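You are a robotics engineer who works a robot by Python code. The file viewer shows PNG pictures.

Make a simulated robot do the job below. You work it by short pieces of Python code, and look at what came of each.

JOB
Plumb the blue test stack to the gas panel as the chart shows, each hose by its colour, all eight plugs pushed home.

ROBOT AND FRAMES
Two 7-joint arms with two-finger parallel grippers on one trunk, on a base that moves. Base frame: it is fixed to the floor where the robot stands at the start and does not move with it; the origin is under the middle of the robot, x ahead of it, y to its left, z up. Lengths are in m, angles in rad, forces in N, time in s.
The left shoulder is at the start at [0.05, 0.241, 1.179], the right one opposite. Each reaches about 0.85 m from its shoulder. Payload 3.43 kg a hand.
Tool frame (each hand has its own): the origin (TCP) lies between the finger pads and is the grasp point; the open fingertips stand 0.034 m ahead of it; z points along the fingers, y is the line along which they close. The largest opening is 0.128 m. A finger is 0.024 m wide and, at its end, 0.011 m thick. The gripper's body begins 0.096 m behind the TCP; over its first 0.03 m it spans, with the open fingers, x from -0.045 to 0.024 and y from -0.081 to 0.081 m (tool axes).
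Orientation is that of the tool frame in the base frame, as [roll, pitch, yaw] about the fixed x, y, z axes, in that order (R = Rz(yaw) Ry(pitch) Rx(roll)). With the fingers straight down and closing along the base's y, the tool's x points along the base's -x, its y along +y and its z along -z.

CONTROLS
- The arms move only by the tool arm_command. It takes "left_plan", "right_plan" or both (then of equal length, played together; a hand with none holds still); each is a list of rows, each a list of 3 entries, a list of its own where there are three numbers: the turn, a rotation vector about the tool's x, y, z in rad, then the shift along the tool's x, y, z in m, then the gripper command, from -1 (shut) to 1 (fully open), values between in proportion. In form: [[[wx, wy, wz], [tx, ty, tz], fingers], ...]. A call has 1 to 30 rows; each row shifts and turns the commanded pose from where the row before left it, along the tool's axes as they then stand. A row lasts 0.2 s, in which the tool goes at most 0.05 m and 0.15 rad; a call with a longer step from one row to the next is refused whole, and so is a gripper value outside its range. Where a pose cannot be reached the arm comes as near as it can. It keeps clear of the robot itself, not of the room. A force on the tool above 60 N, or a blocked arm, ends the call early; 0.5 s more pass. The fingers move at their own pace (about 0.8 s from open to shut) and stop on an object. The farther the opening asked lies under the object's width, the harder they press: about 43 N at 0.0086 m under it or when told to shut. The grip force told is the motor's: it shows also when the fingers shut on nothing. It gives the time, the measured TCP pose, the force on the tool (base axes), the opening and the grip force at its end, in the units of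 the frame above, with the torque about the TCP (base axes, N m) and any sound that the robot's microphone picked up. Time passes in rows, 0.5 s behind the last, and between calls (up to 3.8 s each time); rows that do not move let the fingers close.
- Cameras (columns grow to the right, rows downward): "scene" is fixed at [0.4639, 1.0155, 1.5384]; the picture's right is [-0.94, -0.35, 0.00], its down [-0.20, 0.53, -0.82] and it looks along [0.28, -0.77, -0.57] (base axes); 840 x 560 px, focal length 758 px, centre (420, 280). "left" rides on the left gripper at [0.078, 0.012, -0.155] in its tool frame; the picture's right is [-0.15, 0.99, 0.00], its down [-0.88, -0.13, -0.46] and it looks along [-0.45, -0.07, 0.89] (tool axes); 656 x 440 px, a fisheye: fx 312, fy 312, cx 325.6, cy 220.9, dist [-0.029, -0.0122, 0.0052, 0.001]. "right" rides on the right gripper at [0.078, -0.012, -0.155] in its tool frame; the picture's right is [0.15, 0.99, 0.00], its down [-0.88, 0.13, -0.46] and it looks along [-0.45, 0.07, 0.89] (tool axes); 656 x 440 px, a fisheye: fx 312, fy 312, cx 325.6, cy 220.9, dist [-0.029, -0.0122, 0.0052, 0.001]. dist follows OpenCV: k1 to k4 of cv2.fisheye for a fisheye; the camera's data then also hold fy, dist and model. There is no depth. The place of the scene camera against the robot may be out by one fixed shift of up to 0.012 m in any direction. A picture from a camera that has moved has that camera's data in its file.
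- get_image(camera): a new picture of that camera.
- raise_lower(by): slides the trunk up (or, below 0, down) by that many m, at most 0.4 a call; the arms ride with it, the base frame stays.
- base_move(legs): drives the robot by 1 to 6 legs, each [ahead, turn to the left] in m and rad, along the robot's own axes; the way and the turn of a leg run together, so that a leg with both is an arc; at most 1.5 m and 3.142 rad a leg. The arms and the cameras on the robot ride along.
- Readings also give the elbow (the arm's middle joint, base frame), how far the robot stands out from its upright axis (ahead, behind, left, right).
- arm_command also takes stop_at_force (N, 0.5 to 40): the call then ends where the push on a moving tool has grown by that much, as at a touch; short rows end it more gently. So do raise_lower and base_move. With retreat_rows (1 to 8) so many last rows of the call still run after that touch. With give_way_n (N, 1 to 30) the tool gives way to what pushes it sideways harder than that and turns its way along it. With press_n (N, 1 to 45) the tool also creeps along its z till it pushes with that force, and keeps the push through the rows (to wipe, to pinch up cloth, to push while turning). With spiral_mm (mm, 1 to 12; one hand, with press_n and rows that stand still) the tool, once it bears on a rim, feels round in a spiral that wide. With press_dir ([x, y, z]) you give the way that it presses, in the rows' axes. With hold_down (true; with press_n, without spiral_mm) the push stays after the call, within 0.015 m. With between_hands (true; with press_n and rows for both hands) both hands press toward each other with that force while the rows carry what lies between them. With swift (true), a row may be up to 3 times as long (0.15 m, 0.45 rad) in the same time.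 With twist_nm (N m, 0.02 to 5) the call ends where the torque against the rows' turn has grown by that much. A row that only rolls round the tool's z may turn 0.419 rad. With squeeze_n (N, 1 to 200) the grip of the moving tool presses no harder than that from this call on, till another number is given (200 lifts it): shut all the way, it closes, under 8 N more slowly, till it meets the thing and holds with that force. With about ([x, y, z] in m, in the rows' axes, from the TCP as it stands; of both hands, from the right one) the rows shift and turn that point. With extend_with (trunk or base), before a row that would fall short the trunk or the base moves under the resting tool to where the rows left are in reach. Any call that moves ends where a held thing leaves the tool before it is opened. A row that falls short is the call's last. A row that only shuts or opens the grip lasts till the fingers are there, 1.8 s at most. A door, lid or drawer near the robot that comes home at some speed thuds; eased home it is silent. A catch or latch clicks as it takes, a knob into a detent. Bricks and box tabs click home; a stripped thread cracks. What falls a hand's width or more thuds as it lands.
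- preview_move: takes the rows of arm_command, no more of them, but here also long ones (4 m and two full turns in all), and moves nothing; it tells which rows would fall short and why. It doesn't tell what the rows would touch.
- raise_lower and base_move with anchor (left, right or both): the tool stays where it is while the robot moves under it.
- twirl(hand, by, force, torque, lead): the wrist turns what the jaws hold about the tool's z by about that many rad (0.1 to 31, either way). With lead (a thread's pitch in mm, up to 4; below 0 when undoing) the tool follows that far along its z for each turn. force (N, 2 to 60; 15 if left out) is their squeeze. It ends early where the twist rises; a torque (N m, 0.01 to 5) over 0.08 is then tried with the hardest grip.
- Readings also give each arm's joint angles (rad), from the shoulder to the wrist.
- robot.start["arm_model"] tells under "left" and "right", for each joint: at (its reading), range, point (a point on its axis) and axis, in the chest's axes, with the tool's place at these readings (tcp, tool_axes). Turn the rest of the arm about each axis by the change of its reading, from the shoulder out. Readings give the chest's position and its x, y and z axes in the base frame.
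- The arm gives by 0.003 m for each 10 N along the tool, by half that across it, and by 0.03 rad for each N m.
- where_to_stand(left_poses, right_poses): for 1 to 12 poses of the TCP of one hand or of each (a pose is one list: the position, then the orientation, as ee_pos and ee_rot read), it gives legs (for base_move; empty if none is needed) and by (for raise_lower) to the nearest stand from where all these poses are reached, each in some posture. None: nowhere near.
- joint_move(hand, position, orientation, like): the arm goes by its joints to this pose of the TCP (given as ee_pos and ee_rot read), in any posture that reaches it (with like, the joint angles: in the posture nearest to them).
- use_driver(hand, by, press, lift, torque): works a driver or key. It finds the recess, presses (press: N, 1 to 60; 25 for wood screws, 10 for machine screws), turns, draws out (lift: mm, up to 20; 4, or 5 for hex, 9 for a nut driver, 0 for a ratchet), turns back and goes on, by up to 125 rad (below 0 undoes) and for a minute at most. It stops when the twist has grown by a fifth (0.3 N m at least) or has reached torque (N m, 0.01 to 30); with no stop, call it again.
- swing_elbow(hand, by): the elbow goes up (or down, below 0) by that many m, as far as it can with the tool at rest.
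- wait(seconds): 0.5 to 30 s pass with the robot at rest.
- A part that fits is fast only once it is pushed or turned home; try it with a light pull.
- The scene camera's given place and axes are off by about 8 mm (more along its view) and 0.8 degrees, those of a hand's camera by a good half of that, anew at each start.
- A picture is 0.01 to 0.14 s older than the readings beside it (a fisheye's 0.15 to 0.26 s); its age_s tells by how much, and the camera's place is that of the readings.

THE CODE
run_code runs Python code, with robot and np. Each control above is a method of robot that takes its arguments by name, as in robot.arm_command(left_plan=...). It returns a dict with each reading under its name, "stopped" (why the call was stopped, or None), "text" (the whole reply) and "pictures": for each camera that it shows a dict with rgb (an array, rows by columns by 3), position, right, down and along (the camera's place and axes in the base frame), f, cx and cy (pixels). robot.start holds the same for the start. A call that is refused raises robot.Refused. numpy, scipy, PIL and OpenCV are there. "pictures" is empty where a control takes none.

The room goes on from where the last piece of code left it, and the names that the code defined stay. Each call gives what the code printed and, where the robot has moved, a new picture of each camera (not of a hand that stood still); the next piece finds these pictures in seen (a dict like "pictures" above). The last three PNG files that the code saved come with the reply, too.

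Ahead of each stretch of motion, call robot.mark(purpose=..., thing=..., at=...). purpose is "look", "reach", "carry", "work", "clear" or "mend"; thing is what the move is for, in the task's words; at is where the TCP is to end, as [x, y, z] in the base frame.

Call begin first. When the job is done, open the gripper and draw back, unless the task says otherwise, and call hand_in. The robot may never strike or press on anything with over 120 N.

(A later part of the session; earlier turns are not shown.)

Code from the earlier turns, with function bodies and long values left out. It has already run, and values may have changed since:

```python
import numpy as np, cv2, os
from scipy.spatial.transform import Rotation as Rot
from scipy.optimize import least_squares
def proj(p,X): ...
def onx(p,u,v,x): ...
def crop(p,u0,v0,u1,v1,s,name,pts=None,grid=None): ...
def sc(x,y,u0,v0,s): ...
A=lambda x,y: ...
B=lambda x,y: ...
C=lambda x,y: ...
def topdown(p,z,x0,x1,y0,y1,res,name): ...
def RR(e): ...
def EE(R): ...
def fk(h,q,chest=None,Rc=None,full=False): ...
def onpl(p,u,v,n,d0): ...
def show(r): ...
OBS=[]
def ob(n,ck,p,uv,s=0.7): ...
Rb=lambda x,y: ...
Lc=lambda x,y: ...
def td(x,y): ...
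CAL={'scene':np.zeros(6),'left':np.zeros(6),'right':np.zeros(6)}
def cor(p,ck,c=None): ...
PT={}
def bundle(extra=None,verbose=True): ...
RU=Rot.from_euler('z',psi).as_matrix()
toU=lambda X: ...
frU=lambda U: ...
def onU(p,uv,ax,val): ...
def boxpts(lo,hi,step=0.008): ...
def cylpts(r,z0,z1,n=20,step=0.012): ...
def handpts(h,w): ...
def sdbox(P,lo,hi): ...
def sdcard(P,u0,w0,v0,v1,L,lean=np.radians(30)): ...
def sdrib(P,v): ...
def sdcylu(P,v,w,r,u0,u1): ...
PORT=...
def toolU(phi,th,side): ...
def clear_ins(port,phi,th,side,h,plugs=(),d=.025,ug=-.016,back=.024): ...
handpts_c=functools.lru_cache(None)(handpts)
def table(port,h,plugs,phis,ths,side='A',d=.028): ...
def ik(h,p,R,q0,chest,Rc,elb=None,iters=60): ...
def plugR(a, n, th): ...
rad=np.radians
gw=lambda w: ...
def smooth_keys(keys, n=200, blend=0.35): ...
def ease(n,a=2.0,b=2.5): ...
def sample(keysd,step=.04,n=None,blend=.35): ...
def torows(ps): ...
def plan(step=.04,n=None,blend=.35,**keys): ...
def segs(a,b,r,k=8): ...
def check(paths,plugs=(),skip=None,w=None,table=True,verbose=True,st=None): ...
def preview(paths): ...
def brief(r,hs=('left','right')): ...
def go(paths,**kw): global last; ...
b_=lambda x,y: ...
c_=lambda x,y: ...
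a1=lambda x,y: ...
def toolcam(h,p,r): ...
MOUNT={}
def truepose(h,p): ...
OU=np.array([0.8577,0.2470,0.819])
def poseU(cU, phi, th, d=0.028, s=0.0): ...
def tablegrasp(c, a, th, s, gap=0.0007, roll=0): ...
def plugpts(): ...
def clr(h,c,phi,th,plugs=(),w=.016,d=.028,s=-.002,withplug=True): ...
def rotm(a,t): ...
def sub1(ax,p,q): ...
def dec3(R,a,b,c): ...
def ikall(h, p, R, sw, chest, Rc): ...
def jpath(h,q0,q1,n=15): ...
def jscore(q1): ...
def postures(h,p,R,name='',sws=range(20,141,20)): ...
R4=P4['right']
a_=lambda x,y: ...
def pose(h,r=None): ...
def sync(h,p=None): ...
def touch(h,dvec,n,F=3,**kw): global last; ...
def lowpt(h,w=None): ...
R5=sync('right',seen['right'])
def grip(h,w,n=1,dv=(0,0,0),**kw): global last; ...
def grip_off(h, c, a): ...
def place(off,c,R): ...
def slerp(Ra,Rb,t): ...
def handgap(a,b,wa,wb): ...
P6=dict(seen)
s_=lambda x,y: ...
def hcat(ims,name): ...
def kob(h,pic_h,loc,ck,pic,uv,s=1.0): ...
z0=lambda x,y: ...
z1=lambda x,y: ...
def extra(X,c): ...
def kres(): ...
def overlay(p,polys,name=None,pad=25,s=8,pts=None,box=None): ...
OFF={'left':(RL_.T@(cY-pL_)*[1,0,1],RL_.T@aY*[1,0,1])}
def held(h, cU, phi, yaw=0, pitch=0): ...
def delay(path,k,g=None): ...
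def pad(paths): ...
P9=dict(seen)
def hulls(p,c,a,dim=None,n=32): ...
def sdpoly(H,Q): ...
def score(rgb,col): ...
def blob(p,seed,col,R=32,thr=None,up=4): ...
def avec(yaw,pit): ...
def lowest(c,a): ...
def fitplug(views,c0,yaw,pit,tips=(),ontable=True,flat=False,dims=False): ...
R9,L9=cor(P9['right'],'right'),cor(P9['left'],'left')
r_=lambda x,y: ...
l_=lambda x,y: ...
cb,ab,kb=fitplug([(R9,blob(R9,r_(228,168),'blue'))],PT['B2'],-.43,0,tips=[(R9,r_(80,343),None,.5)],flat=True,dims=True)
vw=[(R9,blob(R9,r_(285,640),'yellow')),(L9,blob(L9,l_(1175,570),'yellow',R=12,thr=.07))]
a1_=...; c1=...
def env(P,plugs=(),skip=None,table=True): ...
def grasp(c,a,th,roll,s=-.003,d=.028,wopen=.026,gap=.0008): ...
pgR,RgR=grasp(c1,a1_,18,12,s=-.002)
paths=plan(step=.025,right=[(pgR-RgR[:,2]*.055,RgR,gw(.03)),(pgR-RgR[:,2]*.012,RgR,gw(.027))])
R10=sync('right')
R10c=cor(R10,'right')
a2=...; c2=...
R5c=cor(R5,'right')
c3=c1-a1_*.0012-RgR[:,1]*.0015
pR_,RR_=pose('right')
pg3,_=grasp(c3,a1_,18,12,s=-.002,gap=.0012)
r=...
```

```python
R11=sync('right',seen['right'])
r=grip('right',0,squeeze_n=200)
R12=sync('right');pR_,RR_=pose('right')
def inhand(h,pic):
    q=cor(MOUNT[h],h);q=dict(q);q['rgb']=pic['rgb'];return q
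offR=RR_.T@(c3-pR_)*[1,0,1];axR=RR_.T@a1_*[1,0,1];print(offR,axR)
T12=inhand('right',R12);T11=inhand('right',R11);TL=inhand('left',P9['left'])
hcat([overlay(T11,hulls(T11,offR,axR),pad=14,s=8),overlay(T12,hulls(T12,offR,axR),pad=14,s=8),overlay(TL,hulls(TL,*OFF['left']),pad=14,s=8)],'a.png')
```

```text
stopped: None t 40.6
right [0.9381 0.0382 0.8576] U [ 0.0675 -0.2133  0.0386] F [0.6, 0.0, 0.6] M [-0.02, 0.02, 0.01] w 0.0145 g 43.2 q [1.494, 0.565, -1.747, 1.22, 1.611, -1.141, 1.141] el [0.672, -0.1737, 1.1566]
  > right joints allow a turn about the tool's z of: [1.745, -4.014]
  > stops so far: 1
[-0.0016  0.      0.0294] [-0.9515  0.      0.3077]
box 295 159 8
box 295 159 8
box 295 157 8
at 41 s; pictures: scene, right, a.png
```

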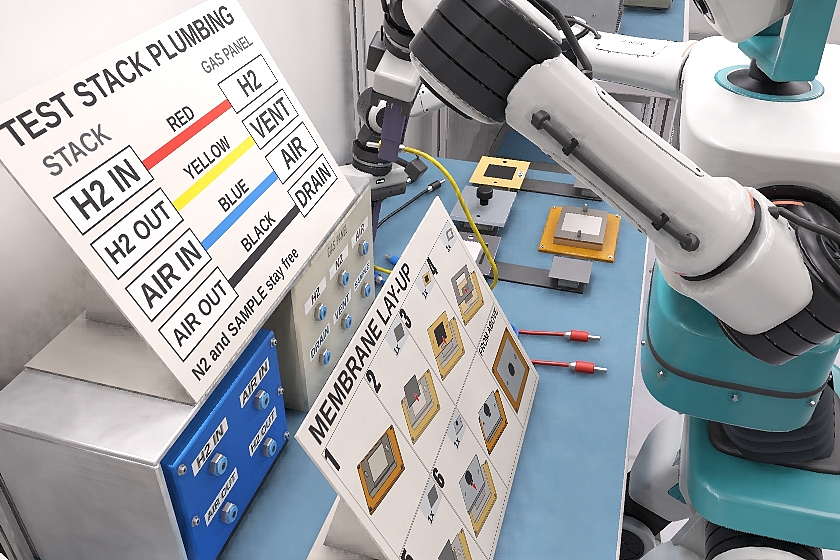

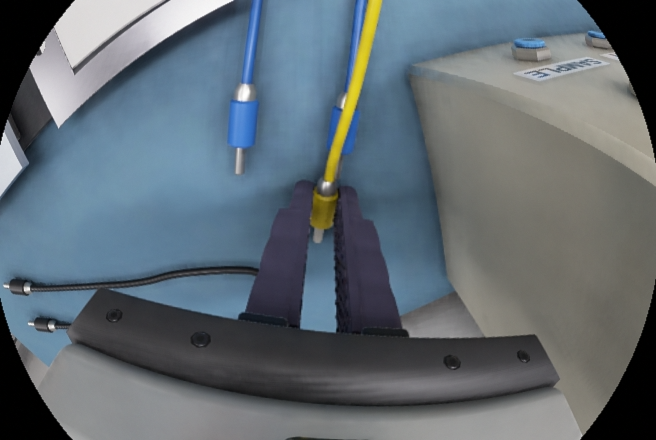

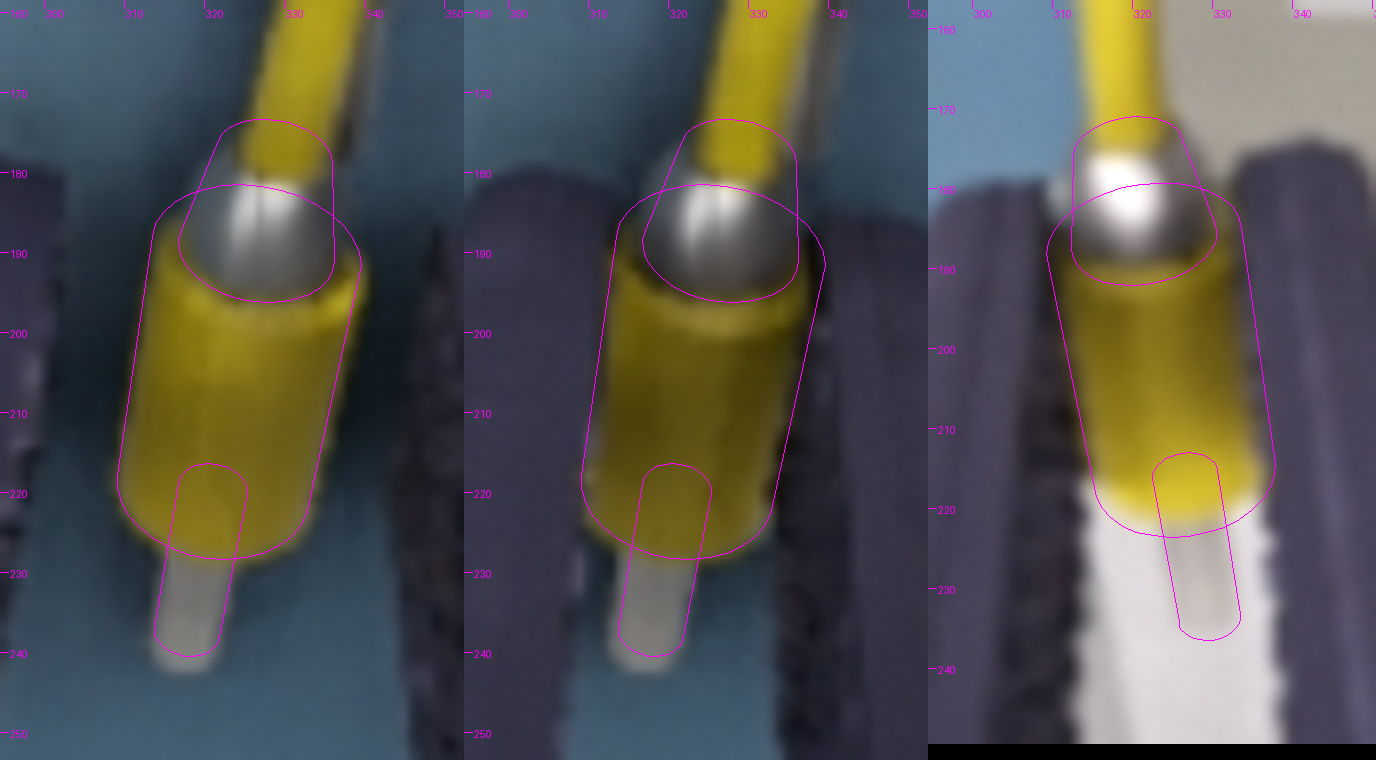

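```python
OFF['right']=(np.array([-.003,0,.0298]),axR/np.linalg.norm(axR));OFF['left']=(np.array([-.003,0,.028]),OFF['left'][1])
def held(h,cU,phi,th=None):
    # tool pose with the held plug's middle at cU; th: lean of the tool (default: the plug lies along +u)
    off,ax=OFF[h];th=np.arctan2(ax[2],-ax[0]) if th is None else rad(th)
    R=RU@toolU(rad(phi),th,'A');return frU(cU)-R@off,R
def heldpts(h):
    off,ax=OFF[h];f,b=handpts_c(h,.015);e=np.cross(ax,[0,1,0])
    pl=np.array([off+ax*s+r*(np.cos(t)*e+np.sin(t)*np.array([0,1,0])) for s,r in((.030,.003),(.0125,.008),(-.0125,.008),(-.04,.003)) for t in(0,1.57,3.14,4.71)])
    return np.vstack([f,b,pl])
def hclr(h,x,plugs=(),HP=None):
    p,R=held(h,x[:3],x[3],x[4]);D=env(toU((heldpts(h) if HP is None else HP)@R.T+p),plugs);k=min(D,key=lambda k:D[k].min());return D[k].min(),k
def optpath(h,X,plugs=(),want=.022,N=14,iters=60):
    X=np.array(X,float);sc_=np.array([1,1,1,.004,.004]);L=np.r_[0,np.cumsum(np.linalg.norm(np.diff(X*sc_,axis=0),axis=1))]
    Y=np.stack([np.interp(np.linspace(0,L[-1],N),L,X[:,i]) for i in range(5)],1)*sc_;HP=heldpts(h)
    def pen(y):
        p,R=held(h,y[:3],y[3]/.004,y[4]/.004);D=env(toU(HP@R.T+p),plugs);return np.array([max(0,want-D[k].min()) for k in sorted(D)])
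    def f(z):
        Z=np.vstack([Y[0],z.reshape(-1,5),Y[-1]]);return np.concatenate([np.diff(Z,2,axis=0).ravel()*.35,np.diff(Z,axis=0).ravel()*.12]+[pen(y) for y in Z[1:-1]])
    nr=len(pen(Y[0]));m=N-2;from scipy.sparse import lil_matrix
    sp=lil_matrix((len(f(Y[1:-1].ravel())),m*5),dtype=int)
    for i in range(m):
        for j in range(5):
            for k in range(max(0,i-1),min(m,i+2)): sp[k*5+j,i*5+j]=1
            for k in(i,i+1): sp[m*5+k*5+j,i*5+j]=1
        sp[m*5+(m+1)*5+i*nr:m*5+(m+1)*5+(i+1)*nr,i*5:i*5+5]=1
    s=least_squares(f,Y[1:-1].ravel(),jac_sparsity=sp,diff_step=1e-3,max_nfev=iters)
    Z=np.vstack([Y[0],s.x.reshape(-1,5),Y[-1]])/sc_
    for z in Z: print(z.round(3),'%.3f %s'%hclr(h,z,plugs,HP))
    return Z
import time;t0=time.time()
ZL=optpath('left',[[-.035,-.09,.29,18,15],[-.04,0,.22,12,12],[-.04,.2,.19,18,10],[-.04,.30,.16,44,8],[-.04,.30,.09,66,10],[-.037,.262,.063,71,13]],N=16);print(time.time()-t0)
for u in(-.036,-.034,-.013): print(u,[(phi,'%.3f %s'%hclr('left',[u,.2455,.056,phi,15.1])) for phi in(70,72,73)])
```

```text
[-0.035 -0.09   0.29  18.    15.   ] 0.052 pchart
[-0.036 -0.053  0.278 19.551 13.685] 0.046 pchart
[-0.037 -0.015  0.267 21.228 12.359] 0.039 card
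[-0.038  0.022  0.256 23.144 11.013] 0.036 pchart
[-0.039  0.06   0.246 25.376  9.651] 0.032 pchart
[-0.04   0.097  0.236 27.974  8.294] 0.027 unit
[-0.041  0.134  0.226 30.975  6.985] 0.023 unit
[-0.041  0.169  0.217 34.413  5.795] 0.022 unit
[-0.041  0.203  0.207 38.299  4.82 ] 0.022 unit
[-0.042  0.233  0.197 42.59   4.174] 0.023 unit
[-0.043  0.257  0.183 47.202  3.98 ] 0.022 card
[-0.044  0.275  0.166 52.054  4.345] 0.021 card
[-0.044  0.283  0.143 57.065  5.388] 0.023 card
[-0.042  0.283  0.117 62.027  7.12 ] 0.022 card
[-0.04   0.275  0.09  66.711  9.655] 0.021 card
[-0.037  0.262  0.063 71.    13.   ] 0.007 ports
4.450645446777344
-0.036 [(70, '0.006 ports'), (72, '0.006 ports'), (73, '0.006 ports')]
-0.034 [(70, '0.004 ports'), (72, '0.004 ports'), (73, '0.004 ports')]
-0.013 [(70, '-0.005 unit'), (72, '-0.005 unit'), (73, '-0.005 unit')]
at 41 s; pictures: none, as the robot has not moved
```

```python
sync('left')
pR_,RR_=pose('right')
kR=[(pR_-RR_[:,2]*.05+frU([0,-.008,0])-OU,RR_,-1),(*held('right',[.0,-.215,.115],-35),-1),(*held('right',[-.045,-.16,.11],-45),-1)]
kL=[(*held('left',z[:3],z[3],z[4]),-1) for z in ZL[1:9]]
paths=plan(step=.022,right=kR,left=kL,blend=.5);check(paths,w=.015,table=False);preview(paths)
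print([round(handgap(a,b,.015,.015),3) for a,b in zip(paths['left'],paths['right'])][::2])
rest=sample({'left':[(*held('left',z[:3],z[3],z[4]),-1) for z in ZL[1:]]},step=.03)
rest['left']=[(*pose('left'),-1)]+rest['left'];check(rest,w=.015);preview(rest)
```

```text
r 0 [ 0.068 -0.216  0.04 ] body 0.016 unit fing 0.055 unit arm 0.066 unit e 0.000 [ 1.5   0.57 -1.75  1.22  1.61 -1.15  1.14]
r 1 [ 0.066 -0.218  0.048] body 0.018 unit fing 0.058 unit arm 0.072 unit e 0.000 [ 1.51  0.58 -1.74  1.23  1.62 -1.16  1.14]
r 2 [ 0.064 -0.224  0.067] body 0.020 unit fing 0.063 unit arm 0.087 unit e 0.000 [ 1.54  0.61 -1.73  1.27  1.63 -1.19  1.14]
r 3 [ 0.059 -0.229  0.083] body 0.023 unit fing 0.068 unit arm 0.102 unit e 0.000 [ 1.57  0.65 -1.72  1.31  1.64 -1.21  1.14]
r 4 [ 0.053 -0.231  0.093] body 0.026 unit fing 0.069 unit arm 0.114 unit e 0.000 [ 1.58  0.69 -1.71  1.37  1.64 -1.19  1.12]
r 5 [ 0.046 -0.231  0.099] body 0.030 unit fing 0.068 unit arm 0.123 unit e 0.000 [ 1.58  0.75 -1.7   1.44  1.64 -1.16  1.09]
r 6 [ 0.038 -0.231  0.104] body 0.035 unit fing 0.067 unit arm 0.133 unit e 0.000 [ 1.57  0.81 -1.68  1.51  1.65 -1.12  1.06]
r 7 [ 0.031 -0.231  0.109] body 0.041 unit fing 0.066 unit arm 0.144 unit e 0.000 [ 1.56  0.86 -1.67  1.57  1.66 -1.08  1.01]
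r 8 [ 0.023 -0.231  0.114] body 0.050 unit fing 0.065 unit arm 0.155 unit e 0.000 [ 1.55  0.91 -1.65  1.62  1.67 -1.04  0.96]
r 9 [ 0.016 -0.231  0.119] body 0.061 unit fing 0.064 unit arm 0.165 unit e 0.000 [ 1.54  0.96 -1.63  1.66  1.69 -1.01  0.9 ]
r 10 [ 0.008 -0.231  0.124] body 0.071 unit fing 0.063 unit arm 0.176 unit e 0.000 [ 1.52  1.01 -1.61  1.7   1.72 -0.97  0.84]
r 11 [ 0.001 -0.231  0.129] body 0.082 unit fing 0.063 unit arm 0.187 unit e 0.000 [ 1.5   1.05 -1.6   1.74  1.75 -0.94  0.77]
r 12 [-0.008 -0.229  0.133] body 0.090 unit fing 0.062 unit arm 0.196 unit e 0.000 [ 1.48  1.09 -1.58  1.77  1.79 -0.9   0.7 ]
r 13 [-0.018 -0.222  0.135] body 0.094 unit fing 0.057 unit arm 0.194 rack e 0.000 [ 1.46  1.12 -1.57  1.82  1.82 -0.86  0.67]
r 14 [-0.031 -0.209  0.134] body 0.095 unit fing 0.048 unit arm 0.186 rack e 0.000 [ 1.43  1.15 -1.56  1.87  1.84 -0.8   0.66]
r 15 [-0.045 -0.194  0.132] body 0.096 unit fing 0.044 unit arm 0.177 rack e 0.000 [ 1.4   1.17 -1.57  1.93  1.85 -0.73  0.68]
r 16 [-0.054 -0.183  0.13 ] body 0.098 unit fing 0.047 unit arm 0.172 rack e 0.000 [ 1.38  1.18 -1.57  1.96  1.85 -0.69  0.69]
r 17 [-0.057 -0.179  0.129] body 0.099 rack fing 0.049 unit arm 0.170 rack e 0.000 [ 1.37  1.18 -1.57  1.97  1.85 -0.67  0.69]
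right min body 0.016 fing 0.044 arm 0.066 ikerr 0.0000 end q [ 1.37  1.18 -1.57  1.97  1.85 -0.67  0.69] elbow [ 0.5383 -0.3083  1.1527]
l 0 [-0.043 -0.08   0.314] body 0.104 ribs fing 0.063 pchart arm 0.084 ribs e 0.000 [ 2.24  0.19 -1.88  1.51  2.09 -1.09  1.28]
l 1 [-0.044 -0.072  0.312] body 0.101 ribs fing 0.062 pchart arm 0.080 ribs e 0.000 [ 2.23  0.22 -1.89  1.53  2.08 -1.09  1.27]
l 2 [-0.045 -0.055  0.306] body 0.098 ribs fing 0.061 pchart arm 0.075 ribs e 0.000 [ 2.23  0.28 -1.89  1.58  2.08 -1.07  1.26]
l 3 [-0.046 -0.035  0.301] body 0.094 ribs fing 0.059 pchart arm 0.071 ribs e 0.000 [ 2.22  0.35 -1.9   1.64  2.08 -1.06  1.24]
l 4 [-0.046 -0.015  0.295] body 0.088 ribs fing 0.056 pchart arm 0.071 ribs e 0.000 [ 2.21  0.41 -1.91  1.68  2.08 -1.05  1.21]
l 5 [-0.046  0.005  0.289] body 0.083 card fing 0.054 pchart arm 0.076 ribs e 0.000 [ 2.2   0.48 -1.92  1.72  2.07 -1.05  1.17]
l 6 [-0.046  0.024  0.283] body 0.076 card fing 0.051 pchart arm 0.085 ribs e 0.000 [ 2.18  0.55 -1.92  1.75  2.08 -1.04  1.13]
l 7 [-0.046  0.044  0.278] body 0.070 card fing 0.048 unit arm 0.096 ribs e 0.000 [ 2.17  0.62 -1.93  1.77  2.08 -1.04  1.09]
l 8 [-0.047  0.064  0.272] body 0.064 card fing 0.046 unit arm 0.093 ribs e 0.000 [ 2.15  0.69 -1.93  1.79  2.09 -1.05  1.03]
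l 9 [-0.047  0.084  0.267] body 0.059 card fing 0.044 unit arm 0.079 ribs e 0.000 [ 2.14  0.76 -1.94  1.8   2.1  -1.05  0.98]
l 10 [-0.047  0.104  0.262] body 0.053 card fing 0.042 unit arm 0.067 ribs e 0.000 [ 2.12  0.82 -1.94  1.81  2.12 -1.06  0.91]
l 11 [-0.047  0.123  0.256] body 0.048 card fing 0.042 unit arm 0.059 ribs e 0.000 [ 2.1   0.89 -1.94  1.81  2.14 -1.08  0.84]
l 12 [-0.047  0.143  0.251] body 0.043 card fing 0.042 unit arm 0.053 ribs e 0.000 [ 2.08  0.95 -1.94  1.8   2.16 -1.09  0.77]
l 13 [-0.047  0.163  0.246] body 0.039 card fing 0.042 unit arm 0.049 ribs e 0.000 [ 2.05  1.   -1.93  1.78  2.19 -1.11  0.69]
l 14 [-0.047  0.183  0.24 ] body 0.037 card fing 0.042 unit arm 0.049 ribs e 0.000 [ 2.03  1.06 -1.93  1.76  2.22 -1.13  0.61]
l 15 [-0.047  0.203  0.234] body 0.036 card fing 0.043 unit arm 0.055 ribs e 0.000 [ 2.    1.1  -1.92  1.72  2.26 -1.15  0.52]
l 16 [-0.046  0.215  0.231] body 0.036 card fing 0.043 unit arm 0.061 ribs e 0.000 [ 1.98  1.13 -1.92  1.7   2.28 -1.17  0.47]
l 17 [-0.046  0.22   0.229] body 0.036 card fing 0.043 unit arm 0.063 ribs e 0.000 [ 1.97  1.14 -1.92  1.69  2.29 -1.17  0.44]
left min body 0.036 fing 0.042 arm 0.049 ikerr 0.0000 end q [ 1.97  1.14 -1.92  1.69  2.29 -1.17  0.44] elbow [0.493  0.7263 1.2304]
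17 rows: every row is in reach
[np.float64(0.109), np.float64(0.121), np.float64(0.153), np.float64(0.186), np.float64(0.224), np.float64(0.271), np.float64(0.319), np.float64(0.338), np.float64(0.338)]
l 0 [-0.043 -0.08   0.314] body 0.104 ribs fing 0.063 pchart arm 0.084 ribs e 0.000 [ 2.24  0.19 -1.88  1.51  2.09 -1.09  1.28]
l 1 [-0.046 -0.044  0.303] body 0.096 ribs fing 0.060 pchart arm 0.073 ribs e 0.000 [ 2.22  0.31 -1.9   1.61  2.08 -1.07  1.25]
l 2 [-0.046 -0.033  0.3  ] body 0.094 ribs fing 0.059 pchart arm 0.071 ribs e 0.000 [ 2.22  0.35 -1.9   1.64  2.08 -1.06  1.23]
l 3 [-0.046 -0.008  0.293] body 0.086 ribs fing 0.055 pchart arm 0.072 ribs e 0.000 [ 2.2   0.44 -1.91  1.69  2.07 -1.05  1.2 ]
l 4 [-0.046  0.019  0.285] body 0.078 card fing 0.052 pchart arm 0.081 ribs e 0.000 [ 2.19  0.53 -1.92  1.74  2.08 -1.04  1.14]
l 5 [-0.046  0.046  0.277] body 0.070 card fing 0.048 unit arm 0.097 ribs e 0.000 [ 2.17  0.63 -1.93  1.78  2.08 -1.04  1.08]
l 6 [-0.047  0.074  0.27 ] body 0.061 card fing 0.045 unit arm 0.086 ribs e 0.000 [ 2.15  0.72 -1.94  1.8   2.09 -1.05  1.01]
l 7 [-0.047  0.101  0.262] body 0.053 card fing 0.043 unit arm 0.069 ribs e 0.000 [ 2.12  0.81 -1.94  1.81  2.11 -1.06  0.92]
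l 8 [-0.047  0.129  0.255] body 0.046 card fing 0.042 unit arm 0.058 ribs e 0.000 [ 2.09  0.9  -1.94  1.8   2.14 -1.08  0.82]
l 9 [-0.047  0.156  0.248] body 0.040 card fing 0.042 unit arm 0.050 ribs e 0.000 [ 2.06  0.98 -1.93  1.79  2.18 -1.1   0.72]
l 10 [-0.047  0.184  0.24 ] body 0.037 card fing 0.042 unit arm 0.050 ribs e 0.000 [ 2.02  1.06 -1.93  1.75  2.22 -1.13  0.61]
l 11 [-0.047  0.211  0.232] body 0.036 card fing 0.043 unit arm 0.059 ribs e 0.000 [ 1.98  1.12 -1.92  1.71  2.27 -1.16  0.48]
l 12 [-0.046  0.238  0.222] body 0.036 card fing 0.043 unit arm 0.075 ribs e 0.000 [ 1.93  1.18 -1.91  1.65  2.34 -1.19  0.35]
l 13 [-0.047  0.264  0.21 ] body 0.034 card fing 0.044 unit arm 0.066 card e 0.000 [ 1.87  1.22 -1.91  1.58  2.42 -1.22  0.22]
l 14 [-0.048  0.286  0.194] body 0.019 card fing 0.043 ports arm 0.056 card e 0.000 [ 1.8   1.26 -1.91  1.5   2.51 -1.24  0.07]
l 15 [-0.049  0.3    0.173] body 0.021 card fing 0.042 ports arm 0.052 card e 0.000 [ 1.71  1.27 -1.91  1.43  2.62 -1.24 -0.08]
l 16 [-0.049  0.306  0.148] body 0.021 card fing 0.037 ports arm 0.053 card e 0.000 [ 1.6   1.27 -1.91  1.37  2.74 -1.23 -0.22]
l 17 [-0.048  0.305  0.121] body 0.020 card fing 0.034 ports arm 0.057 card e 0.000 [ 1.44  1.25 -1.85  1.32  2.84 -1.2  -0.34]
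l 18 [-0.047  0.297  0.095] body 0.022 card fing 0.035 ports arm 0.057 card e 0.000 [ 1.11  1.23 -1.54  1.29  2.84 -1.18 -0.39]
l 19 [-0.046  0.29   0.078] body 0.021 card fing 0.028 ports arm 0.051 card e 0.000 [ 0.92  1.21 -1.36  1.28  2.84 -1.15 -0.42]
l 20 [-0.046  0.287  0.072] body 0.021 left fing 0.027 ports arm 0.049 left e 0.000 [ 0.86  1.2  -1.3   1.28  2.84 -1.15 -0.44]
left min body 0.019 fing 0.027 arm 0.049 ikerr 0.0001 end q [ 0.86  1.2  -1.3   1.28  2.84 -1.15 -0.44] elbow [0.4585 0.732  1.0984]
20 rows: every row is in reach
at 41 s; pictures: scene
```

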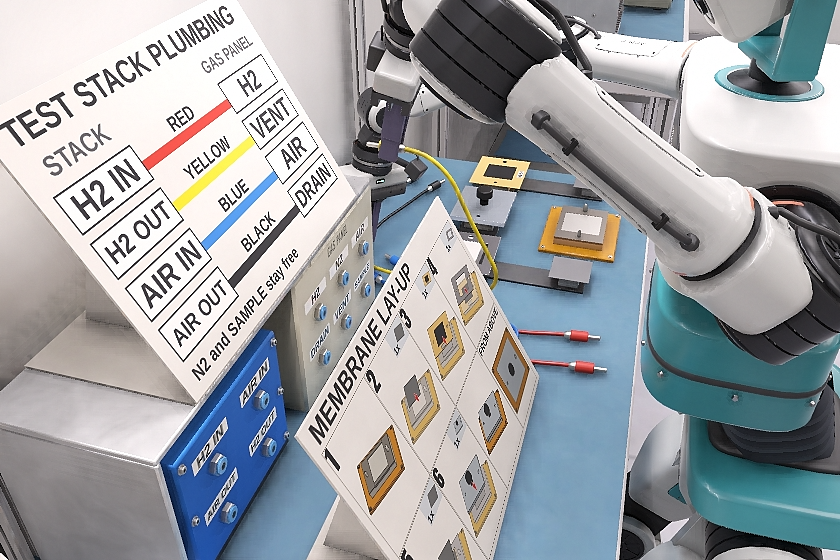

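```python
ZL=np.vstack([[[-.04,-.075,.20,14,10],[-.04,0,.18,14,8]],optpath('left',[[-.04,.09,.18,17,8],[-.04,.2,.19,30,5],[-.044,.28,.16,52,4],[-.042,.285,.11,63,8],[-.038,.262,.066,70,13]],N=10)])
print(['%.3f %s'%hclr('left',z) for z in ZL[:2]])
kL=[(*held('left',z[:3],z[3],z[4]),-1) for z in ZL[:6]]
paths=plan(step=.022,right=kR,left=kL,blend=.5);check(paths,w=.015,table=False,verbose=False);preview(paths)
print([round(handgap(a,b,.015,.015),3) for a,b in zip(paths['left'],paths['right'])][::2])
print([toU(p+R@OFF['left'][0]).round(3) for p,R,g in paths['left']])
```

```text
[-0.04  0.09  0.18 17.    8.  ] 0.022 unit
[-0.04   0.13   0.184 22.365  6.96 ] 0.022 unit
[-0.041  0.169  0.186 27.801  6.004] 0.023 unit
[-0.043  0.205  0.186 33.392  5.225] 0.025 unit
[-0.046  0.238  0.182 39.247  4.716] 0.028 unit
[-0.048  0.264  0.171 45.486  4.529] 0.020 card
[-0.045  0.281  0.151 52.206  4.823] 0.020 card
[-0.043  0.285  0.125 58.741  6.397] 0.022 card
[-0.04   0.279  0.096 64.755  9.072] 0.021 card
[-0.038  0.262  0.066 70.    13.   ] 0.009 ports
['0.021 unit', '0.022 unit']
right min body 0.016 fing 0.044 arm 0.066 ikerr 0.0000 end q [ 1.37  1.18 -1.57  1.97  1.85 -0.67  0.69] elbow [ 0.5383 -0.3083  1.1528]
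left min body 0.032 fing 0.039 arm 0.042 ikerr 0.0000 end q [ 2.02  1.12 -2.01  1.73  2.23 -1.13  0.49] elbow [0.496  0.7233 1.2388]
20 rows: every row is in reach
[np.float64(0.109), np.float64(0.094), np.float64(0.11), np.float64(0.122), np.float64(0.156), np.float64(0.198), np.float64(0.243), np.float64(0.294), np.float64(0.317), np.float64(0.33), np.float64(0.335)]
[array([-0.033, -0.088,  0.289]), array([-0.034, -0.087,  0.281]), array([-0.035, -0.084,  0.262]), array([-0.037, -0.081,  0.241]), array([-0.038, -0.076,  0.221]), array([-0.039, -0.066,  0.206]), array([-0.04 , -0.052,  0.196]), array([-0.04 , -0.033,  0.189]), array([-0.04 , -0.013,  0.185]), array([-0.04 ,  0.007,  0.182]), array([-0.04 ,  0.028,  0.18 ]), array([-0.04 ,  0.049,  0.18 ]), array([-0.04 ,  0.069,  0.18 ]), array([-0.04,  0.09,  0.18]), array([-0.04 ,  0.109,  0.182]), array([-0.04 ,  0.129,  0.183]), array([-0.041,  0.149,  0.185]), array([-0.041,  0.169,  0.186]), array([-0.042,  0.188,  0.186]), array([-0.043,  0.201,  0.186]), array([-0.043,  0.205,  0.186])]
at 41 s; pictures: scene
```

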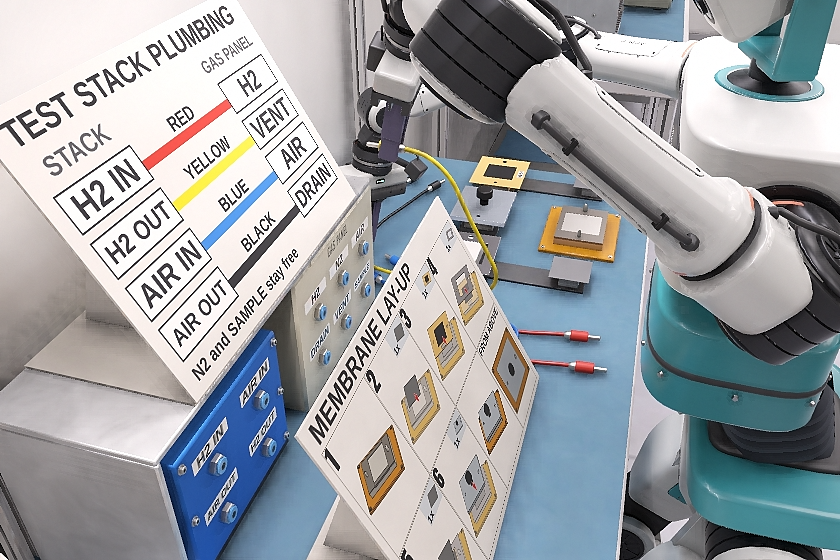

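```python
kL=[(*held('left',z[:3],z[3],z[4]),-1) for z in ZL[:4]]
paths=plan(step=.022,right=kR,left=kL,blend=.5);check(paths,w=.015,table=False,verbose=False)
robot.mark(purpose='carry',thing='yellow hose',at=kL[-1][0].tolist())
r=go(paths)
```

```text
right min body 0.016 fing 0.044 arm 0.066 ikerr 0.0000 end q [ 1.37  1.18 -1.57  1.97  1.85 -0.67  0.69] elbow [ 0.5383 -0.3083  1.1527]
left min body 0.033 fing 0.039 arm 0.044 ikerr 0.0000 end q [ 2.1   0.85 -2.05  1.82  2.06 -1.05  0.85] elbow [0.5512 0.6758 1.2822]
stopped: None t 44.6
right [0.811  0.0639 0.9484] U [-0.0578 -0.1799  0.1294] F [-0.2, -0.1, -0.6] M [0.05, 0.02, -0.01] w 0.0145 g 42.9 q [1.363, 1.183, -1.566, 1.976, 1.845, -0.668, 0.693] el [0.538, -0.3115, 1.1547]
left [0.8034 0.3843 1.0294] U [-0.0458  0.1404  0.2104] F [0.6, 0.8, 0.6] M [-0.01, -0.03, 0.07] w 0.0145 g 42.9 q [2.093, 0.85, -2.044, 1.82, 2.053, -1.052, 0.853] el [0.5525, 0.676, 1.2821]
  > left joints allow a turn about the tool's z of: [3.84, -2.443]
  > right joints allow a turn about the tool's z of: [2.793, -3.665]
  > stops so far: 1
right err [-0.0007 -0.0006  0.    ] [ 0.004 -0.002 -0.001]
left err [ 0.0007 -0.0001  0.0014] [-0.003  0.     0.003]
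at 45 s; pictures: scene, right, left
```

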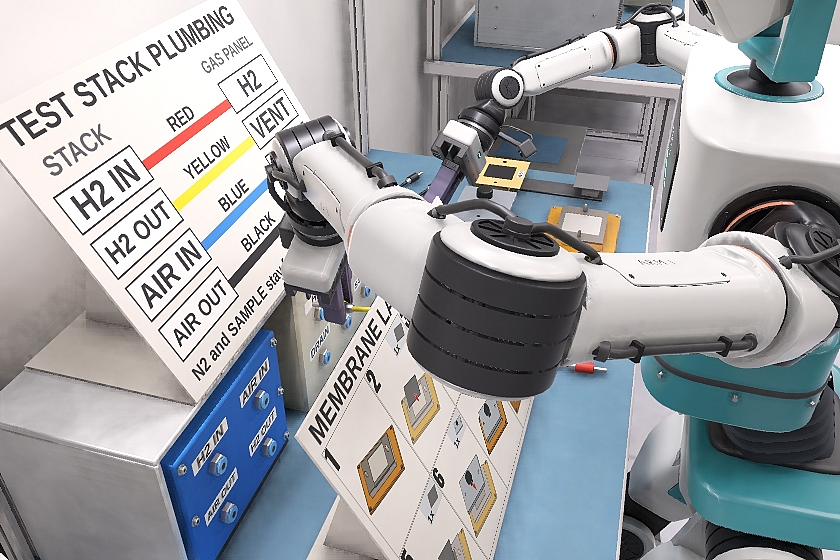

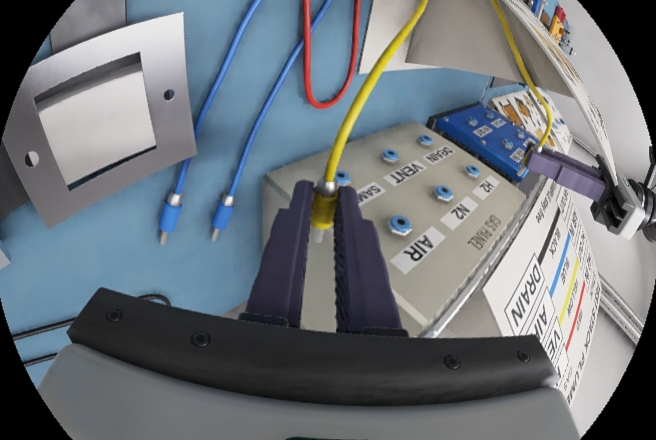

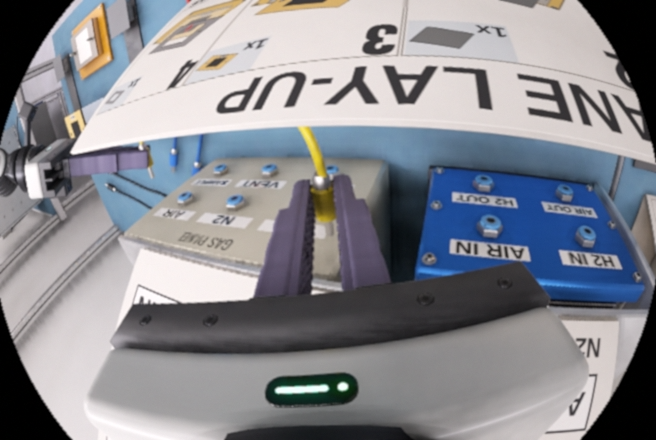

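```python
P13=dict(seen);sync('left',P13['left']);sync('right',P13['right'])
def hole(p,uv,rpx):
    up=6;R=int(rpx*2.2)+3;u0,v0=int(uv[0])-R,int(uv[1])-R
    im=cv2.resize(p['rgb'][v0:v0+2*R+1,u0:u0+2*R+1].astype(np.float32),None,fx=up,fy=up,interpolation=cv2.INTER_CUBIC);g=im[...,1]*.5+im[...,2]*.5
    yy,xx=np.mgrid[:g.shape[0],:g.shape[1]];cx,cy=(uv[0]-u0+.5)*up-.5,(uv[1]-v0+.5)*up-.5
    gs=cv2.GaussianBlur(g,(0,0),up*.6);m=np.hypot(xx-cx,yy-cy)<max(rpx*.8,2.5)*up;i=np.argmin(np.where(m,gs,999));cy,cx=np.unravel_index(i,g.shape)
    near=np.hypot(xx-cx,yy-cy)<rpx*1.5*up;hi=np.percentile(g[near],70);th=gs[cy,cx]+.4*(hi-gs[cy,cx])
    n,lab=cv2.connectedComponents(((gs<th)&near).astype(np.uint8));k=lab==lab[cy,cx];w=(th-gs)*k
    return np.array([(w*xx).sum()/w.sum(),(w*yy).sum()/w.sum()])/up+.5/up-.5+[u0,v0]
def holes(pic,ck,names,add=True,s=.5):
    pc=cor(pic,ck);ims=[];out={}
    for n in names:
        uv=proj(pc,PT[n]);rpx=.004*pc['f']/np.linalg.norm(PT[n]-pc['position']);q=hole(pic,uv,rpx);print(n,uv.round(1),(q-uv).round(1));out[n]=q
        if add: ob(n,ck,pic,q,s)
        u,v=q.astype(int);ims.append(crop(pic,u-12,v-12,u+13,v+13,7,'/tmp/t.bmp',q))
    return ims
ims=holes(P13['left'],'left',['H2OUT','AIROUT','AIRIN','H2IN'])+holes(P13['right'],'right',['AIR','N2','H2','VENT','DRAIN'])
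hcat(ims,'a.png')
bundle(extra,False);print(CAL)
for n in PORT: print(n,PT[n],toU(PT[n]),[round(float(np.linalg.norm(proj(cor(o[2],o[1]),PT[n])-[o[3],o[4]])),1) for o in OBS if o[0]==n])
def plugnow(h):
    p,R=pose(h);return p+R@OFF[h][0],R@OFF[h][1]
L13,R13,S13=cor(P13['left'],'left'),cor(P13['right'],'right'),cor(P13['scene'],'scene')
hcat([overlay(L13,hulls(L13,*plugnow('right')),pad=12,s=9),overlay(R13,hulls(R13,*plugnow('left')),pad=12,s=9),overlay(S13,hulls(S13,*plugnow('left')),pad=12,s=8)],'b.png')
```

```text
H2OUT [483.6 180.1] [-0.1 -2.1]
AIROUT [566.4 191. ] [-1.1 -3.2]
AIRIN [488.9 222.5] [ 1.6 -2.6]
H2IN [587.1 235. ] [ 0.2 -4.4]
AIR [400.6 220.7] [0.1 0.8]
N2 [443.7 189.1] [0.5 0.6]
H2 [472.5 167.9] [0.8 0.4]
VENT [390.6 152.5] [-0.1  0.1]
DRAIN [426.  137.6] [ 0.  -0.4]
{'scene': array([-0.0082, -0.0044,  0.0143, -0.0035,  0.0045, -0.    ]), 'left': array([-0.0002,  0.0037, -0.004 ,  0.0027,  0.0082, -0.0031]), 'right': array([ 0.0018, -0.0023,  0.0083,  0.0027, -0.004 , -0.0017])}
AIR [0.8629 0.1675 0.9496] [ 0.0004 -0.0797  0.1306] [0.4, 0.5, 0.7, 0.2]
N2 [0.8577 0.2475 0.9494] [0.     0.0005 0.1304] [0.4, 0.4, 0.8, 0.2]
H2 [0.8521 0.3271 0.9499] [-0.0007  0.0803  0.1309] [0.7, 0.3, 1.2, 0.3, 0.3]
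SAMPLE [0.862  0.1675 0.876 ] [-0.0005 -0.0796  0.057 ] [0.7, 0.7, 0.1]
VENT [0.8574 0.2473 0.8746] [-0.0003  0.0003  0.0556] [0.5, 0.3, 0.4, 0.0]
DRAIN [0.8521 0.3268 0.8748] [-0.0007  0.0799  0.0558] [0.6, 1.3, 0.1, 0.2]
AIRIN [0.8411 0.493  0.9495] [-0.0016  0.2465  0.1305] [0.9, 1.3, 0.6, 0.3, 0.3]
H2IN [0.8358 0.5872 0.9488] [-0.0011  0.341   0.1298] [1.1, 0.7, 0.6, 0.5, 0.7]
H2OUT [0.842  0.4924 0.8737] [-0.0007  0.2459  0.0547] [0.7, 1.2, 0.2, 0.6, 0.1]
AIROUT [0.8359 0.5872 0.8738] [-0.001   0.3409  0.0548] [0.4, 0.7, 0.7, 0.8, 0.4]
box 124 129 9
box 503 130 9
box 298 287 8
at 45 s; pictures: a.png, b.png
```

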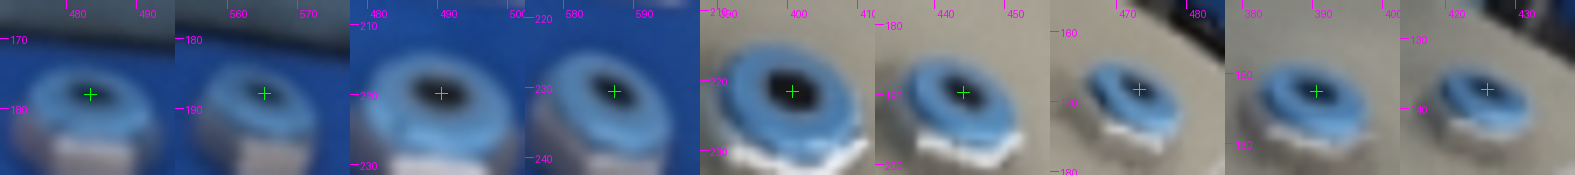

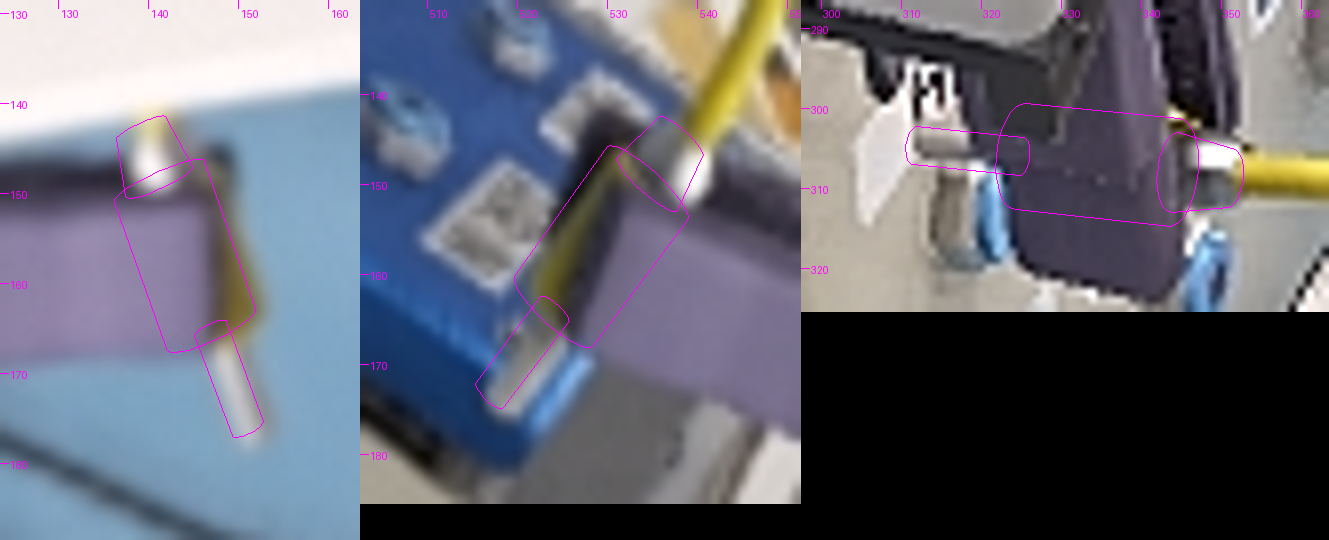

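```python
def modelover(pic,ck,h,pich,pad=10,s=5):
    pc=cor(pic,ck);p,R=truepose(h,pich);cy=.012 if h=='left' else -.012
    cam=boxpts([-.015,-.015,-.028],[.015,.015,.002])@Rot.from_euler('y',-0.47).as_matrix().T+[.078,cy,-.155]
    parts=[cam,boxpts([-.024,-.078,-.138],[.024,.078,-.096]),boxpts([-.045,-.025,-.145],[-.024,.025,-.096]),cylpts(.036,-.138,-.2),cylpts(.045,-.2,-.275)]
    polys=[]
    for P in parts:
        uv=proj(pc,P@R.T+p);polys.append(uv[cv2.convexHull(uv.astype(np.float32),returnPoints=False)[:,0]])
    return overlay(pc,polys,pad=pad,s=s)
hcat([modelover(P13['scene'],'scene','right',P13['right'],s=6),modelover(P6['left'],'left','right',P6['right'],s=4.5)],'a.png')
hcat([modelover(P9['left'],'left','right',P9['right'],s=6)],'b.png')
```

```text
box 416 37 6
box 0 3 4.5
box 41 129 6
at 45 s; pictures: a.png, b.png
```

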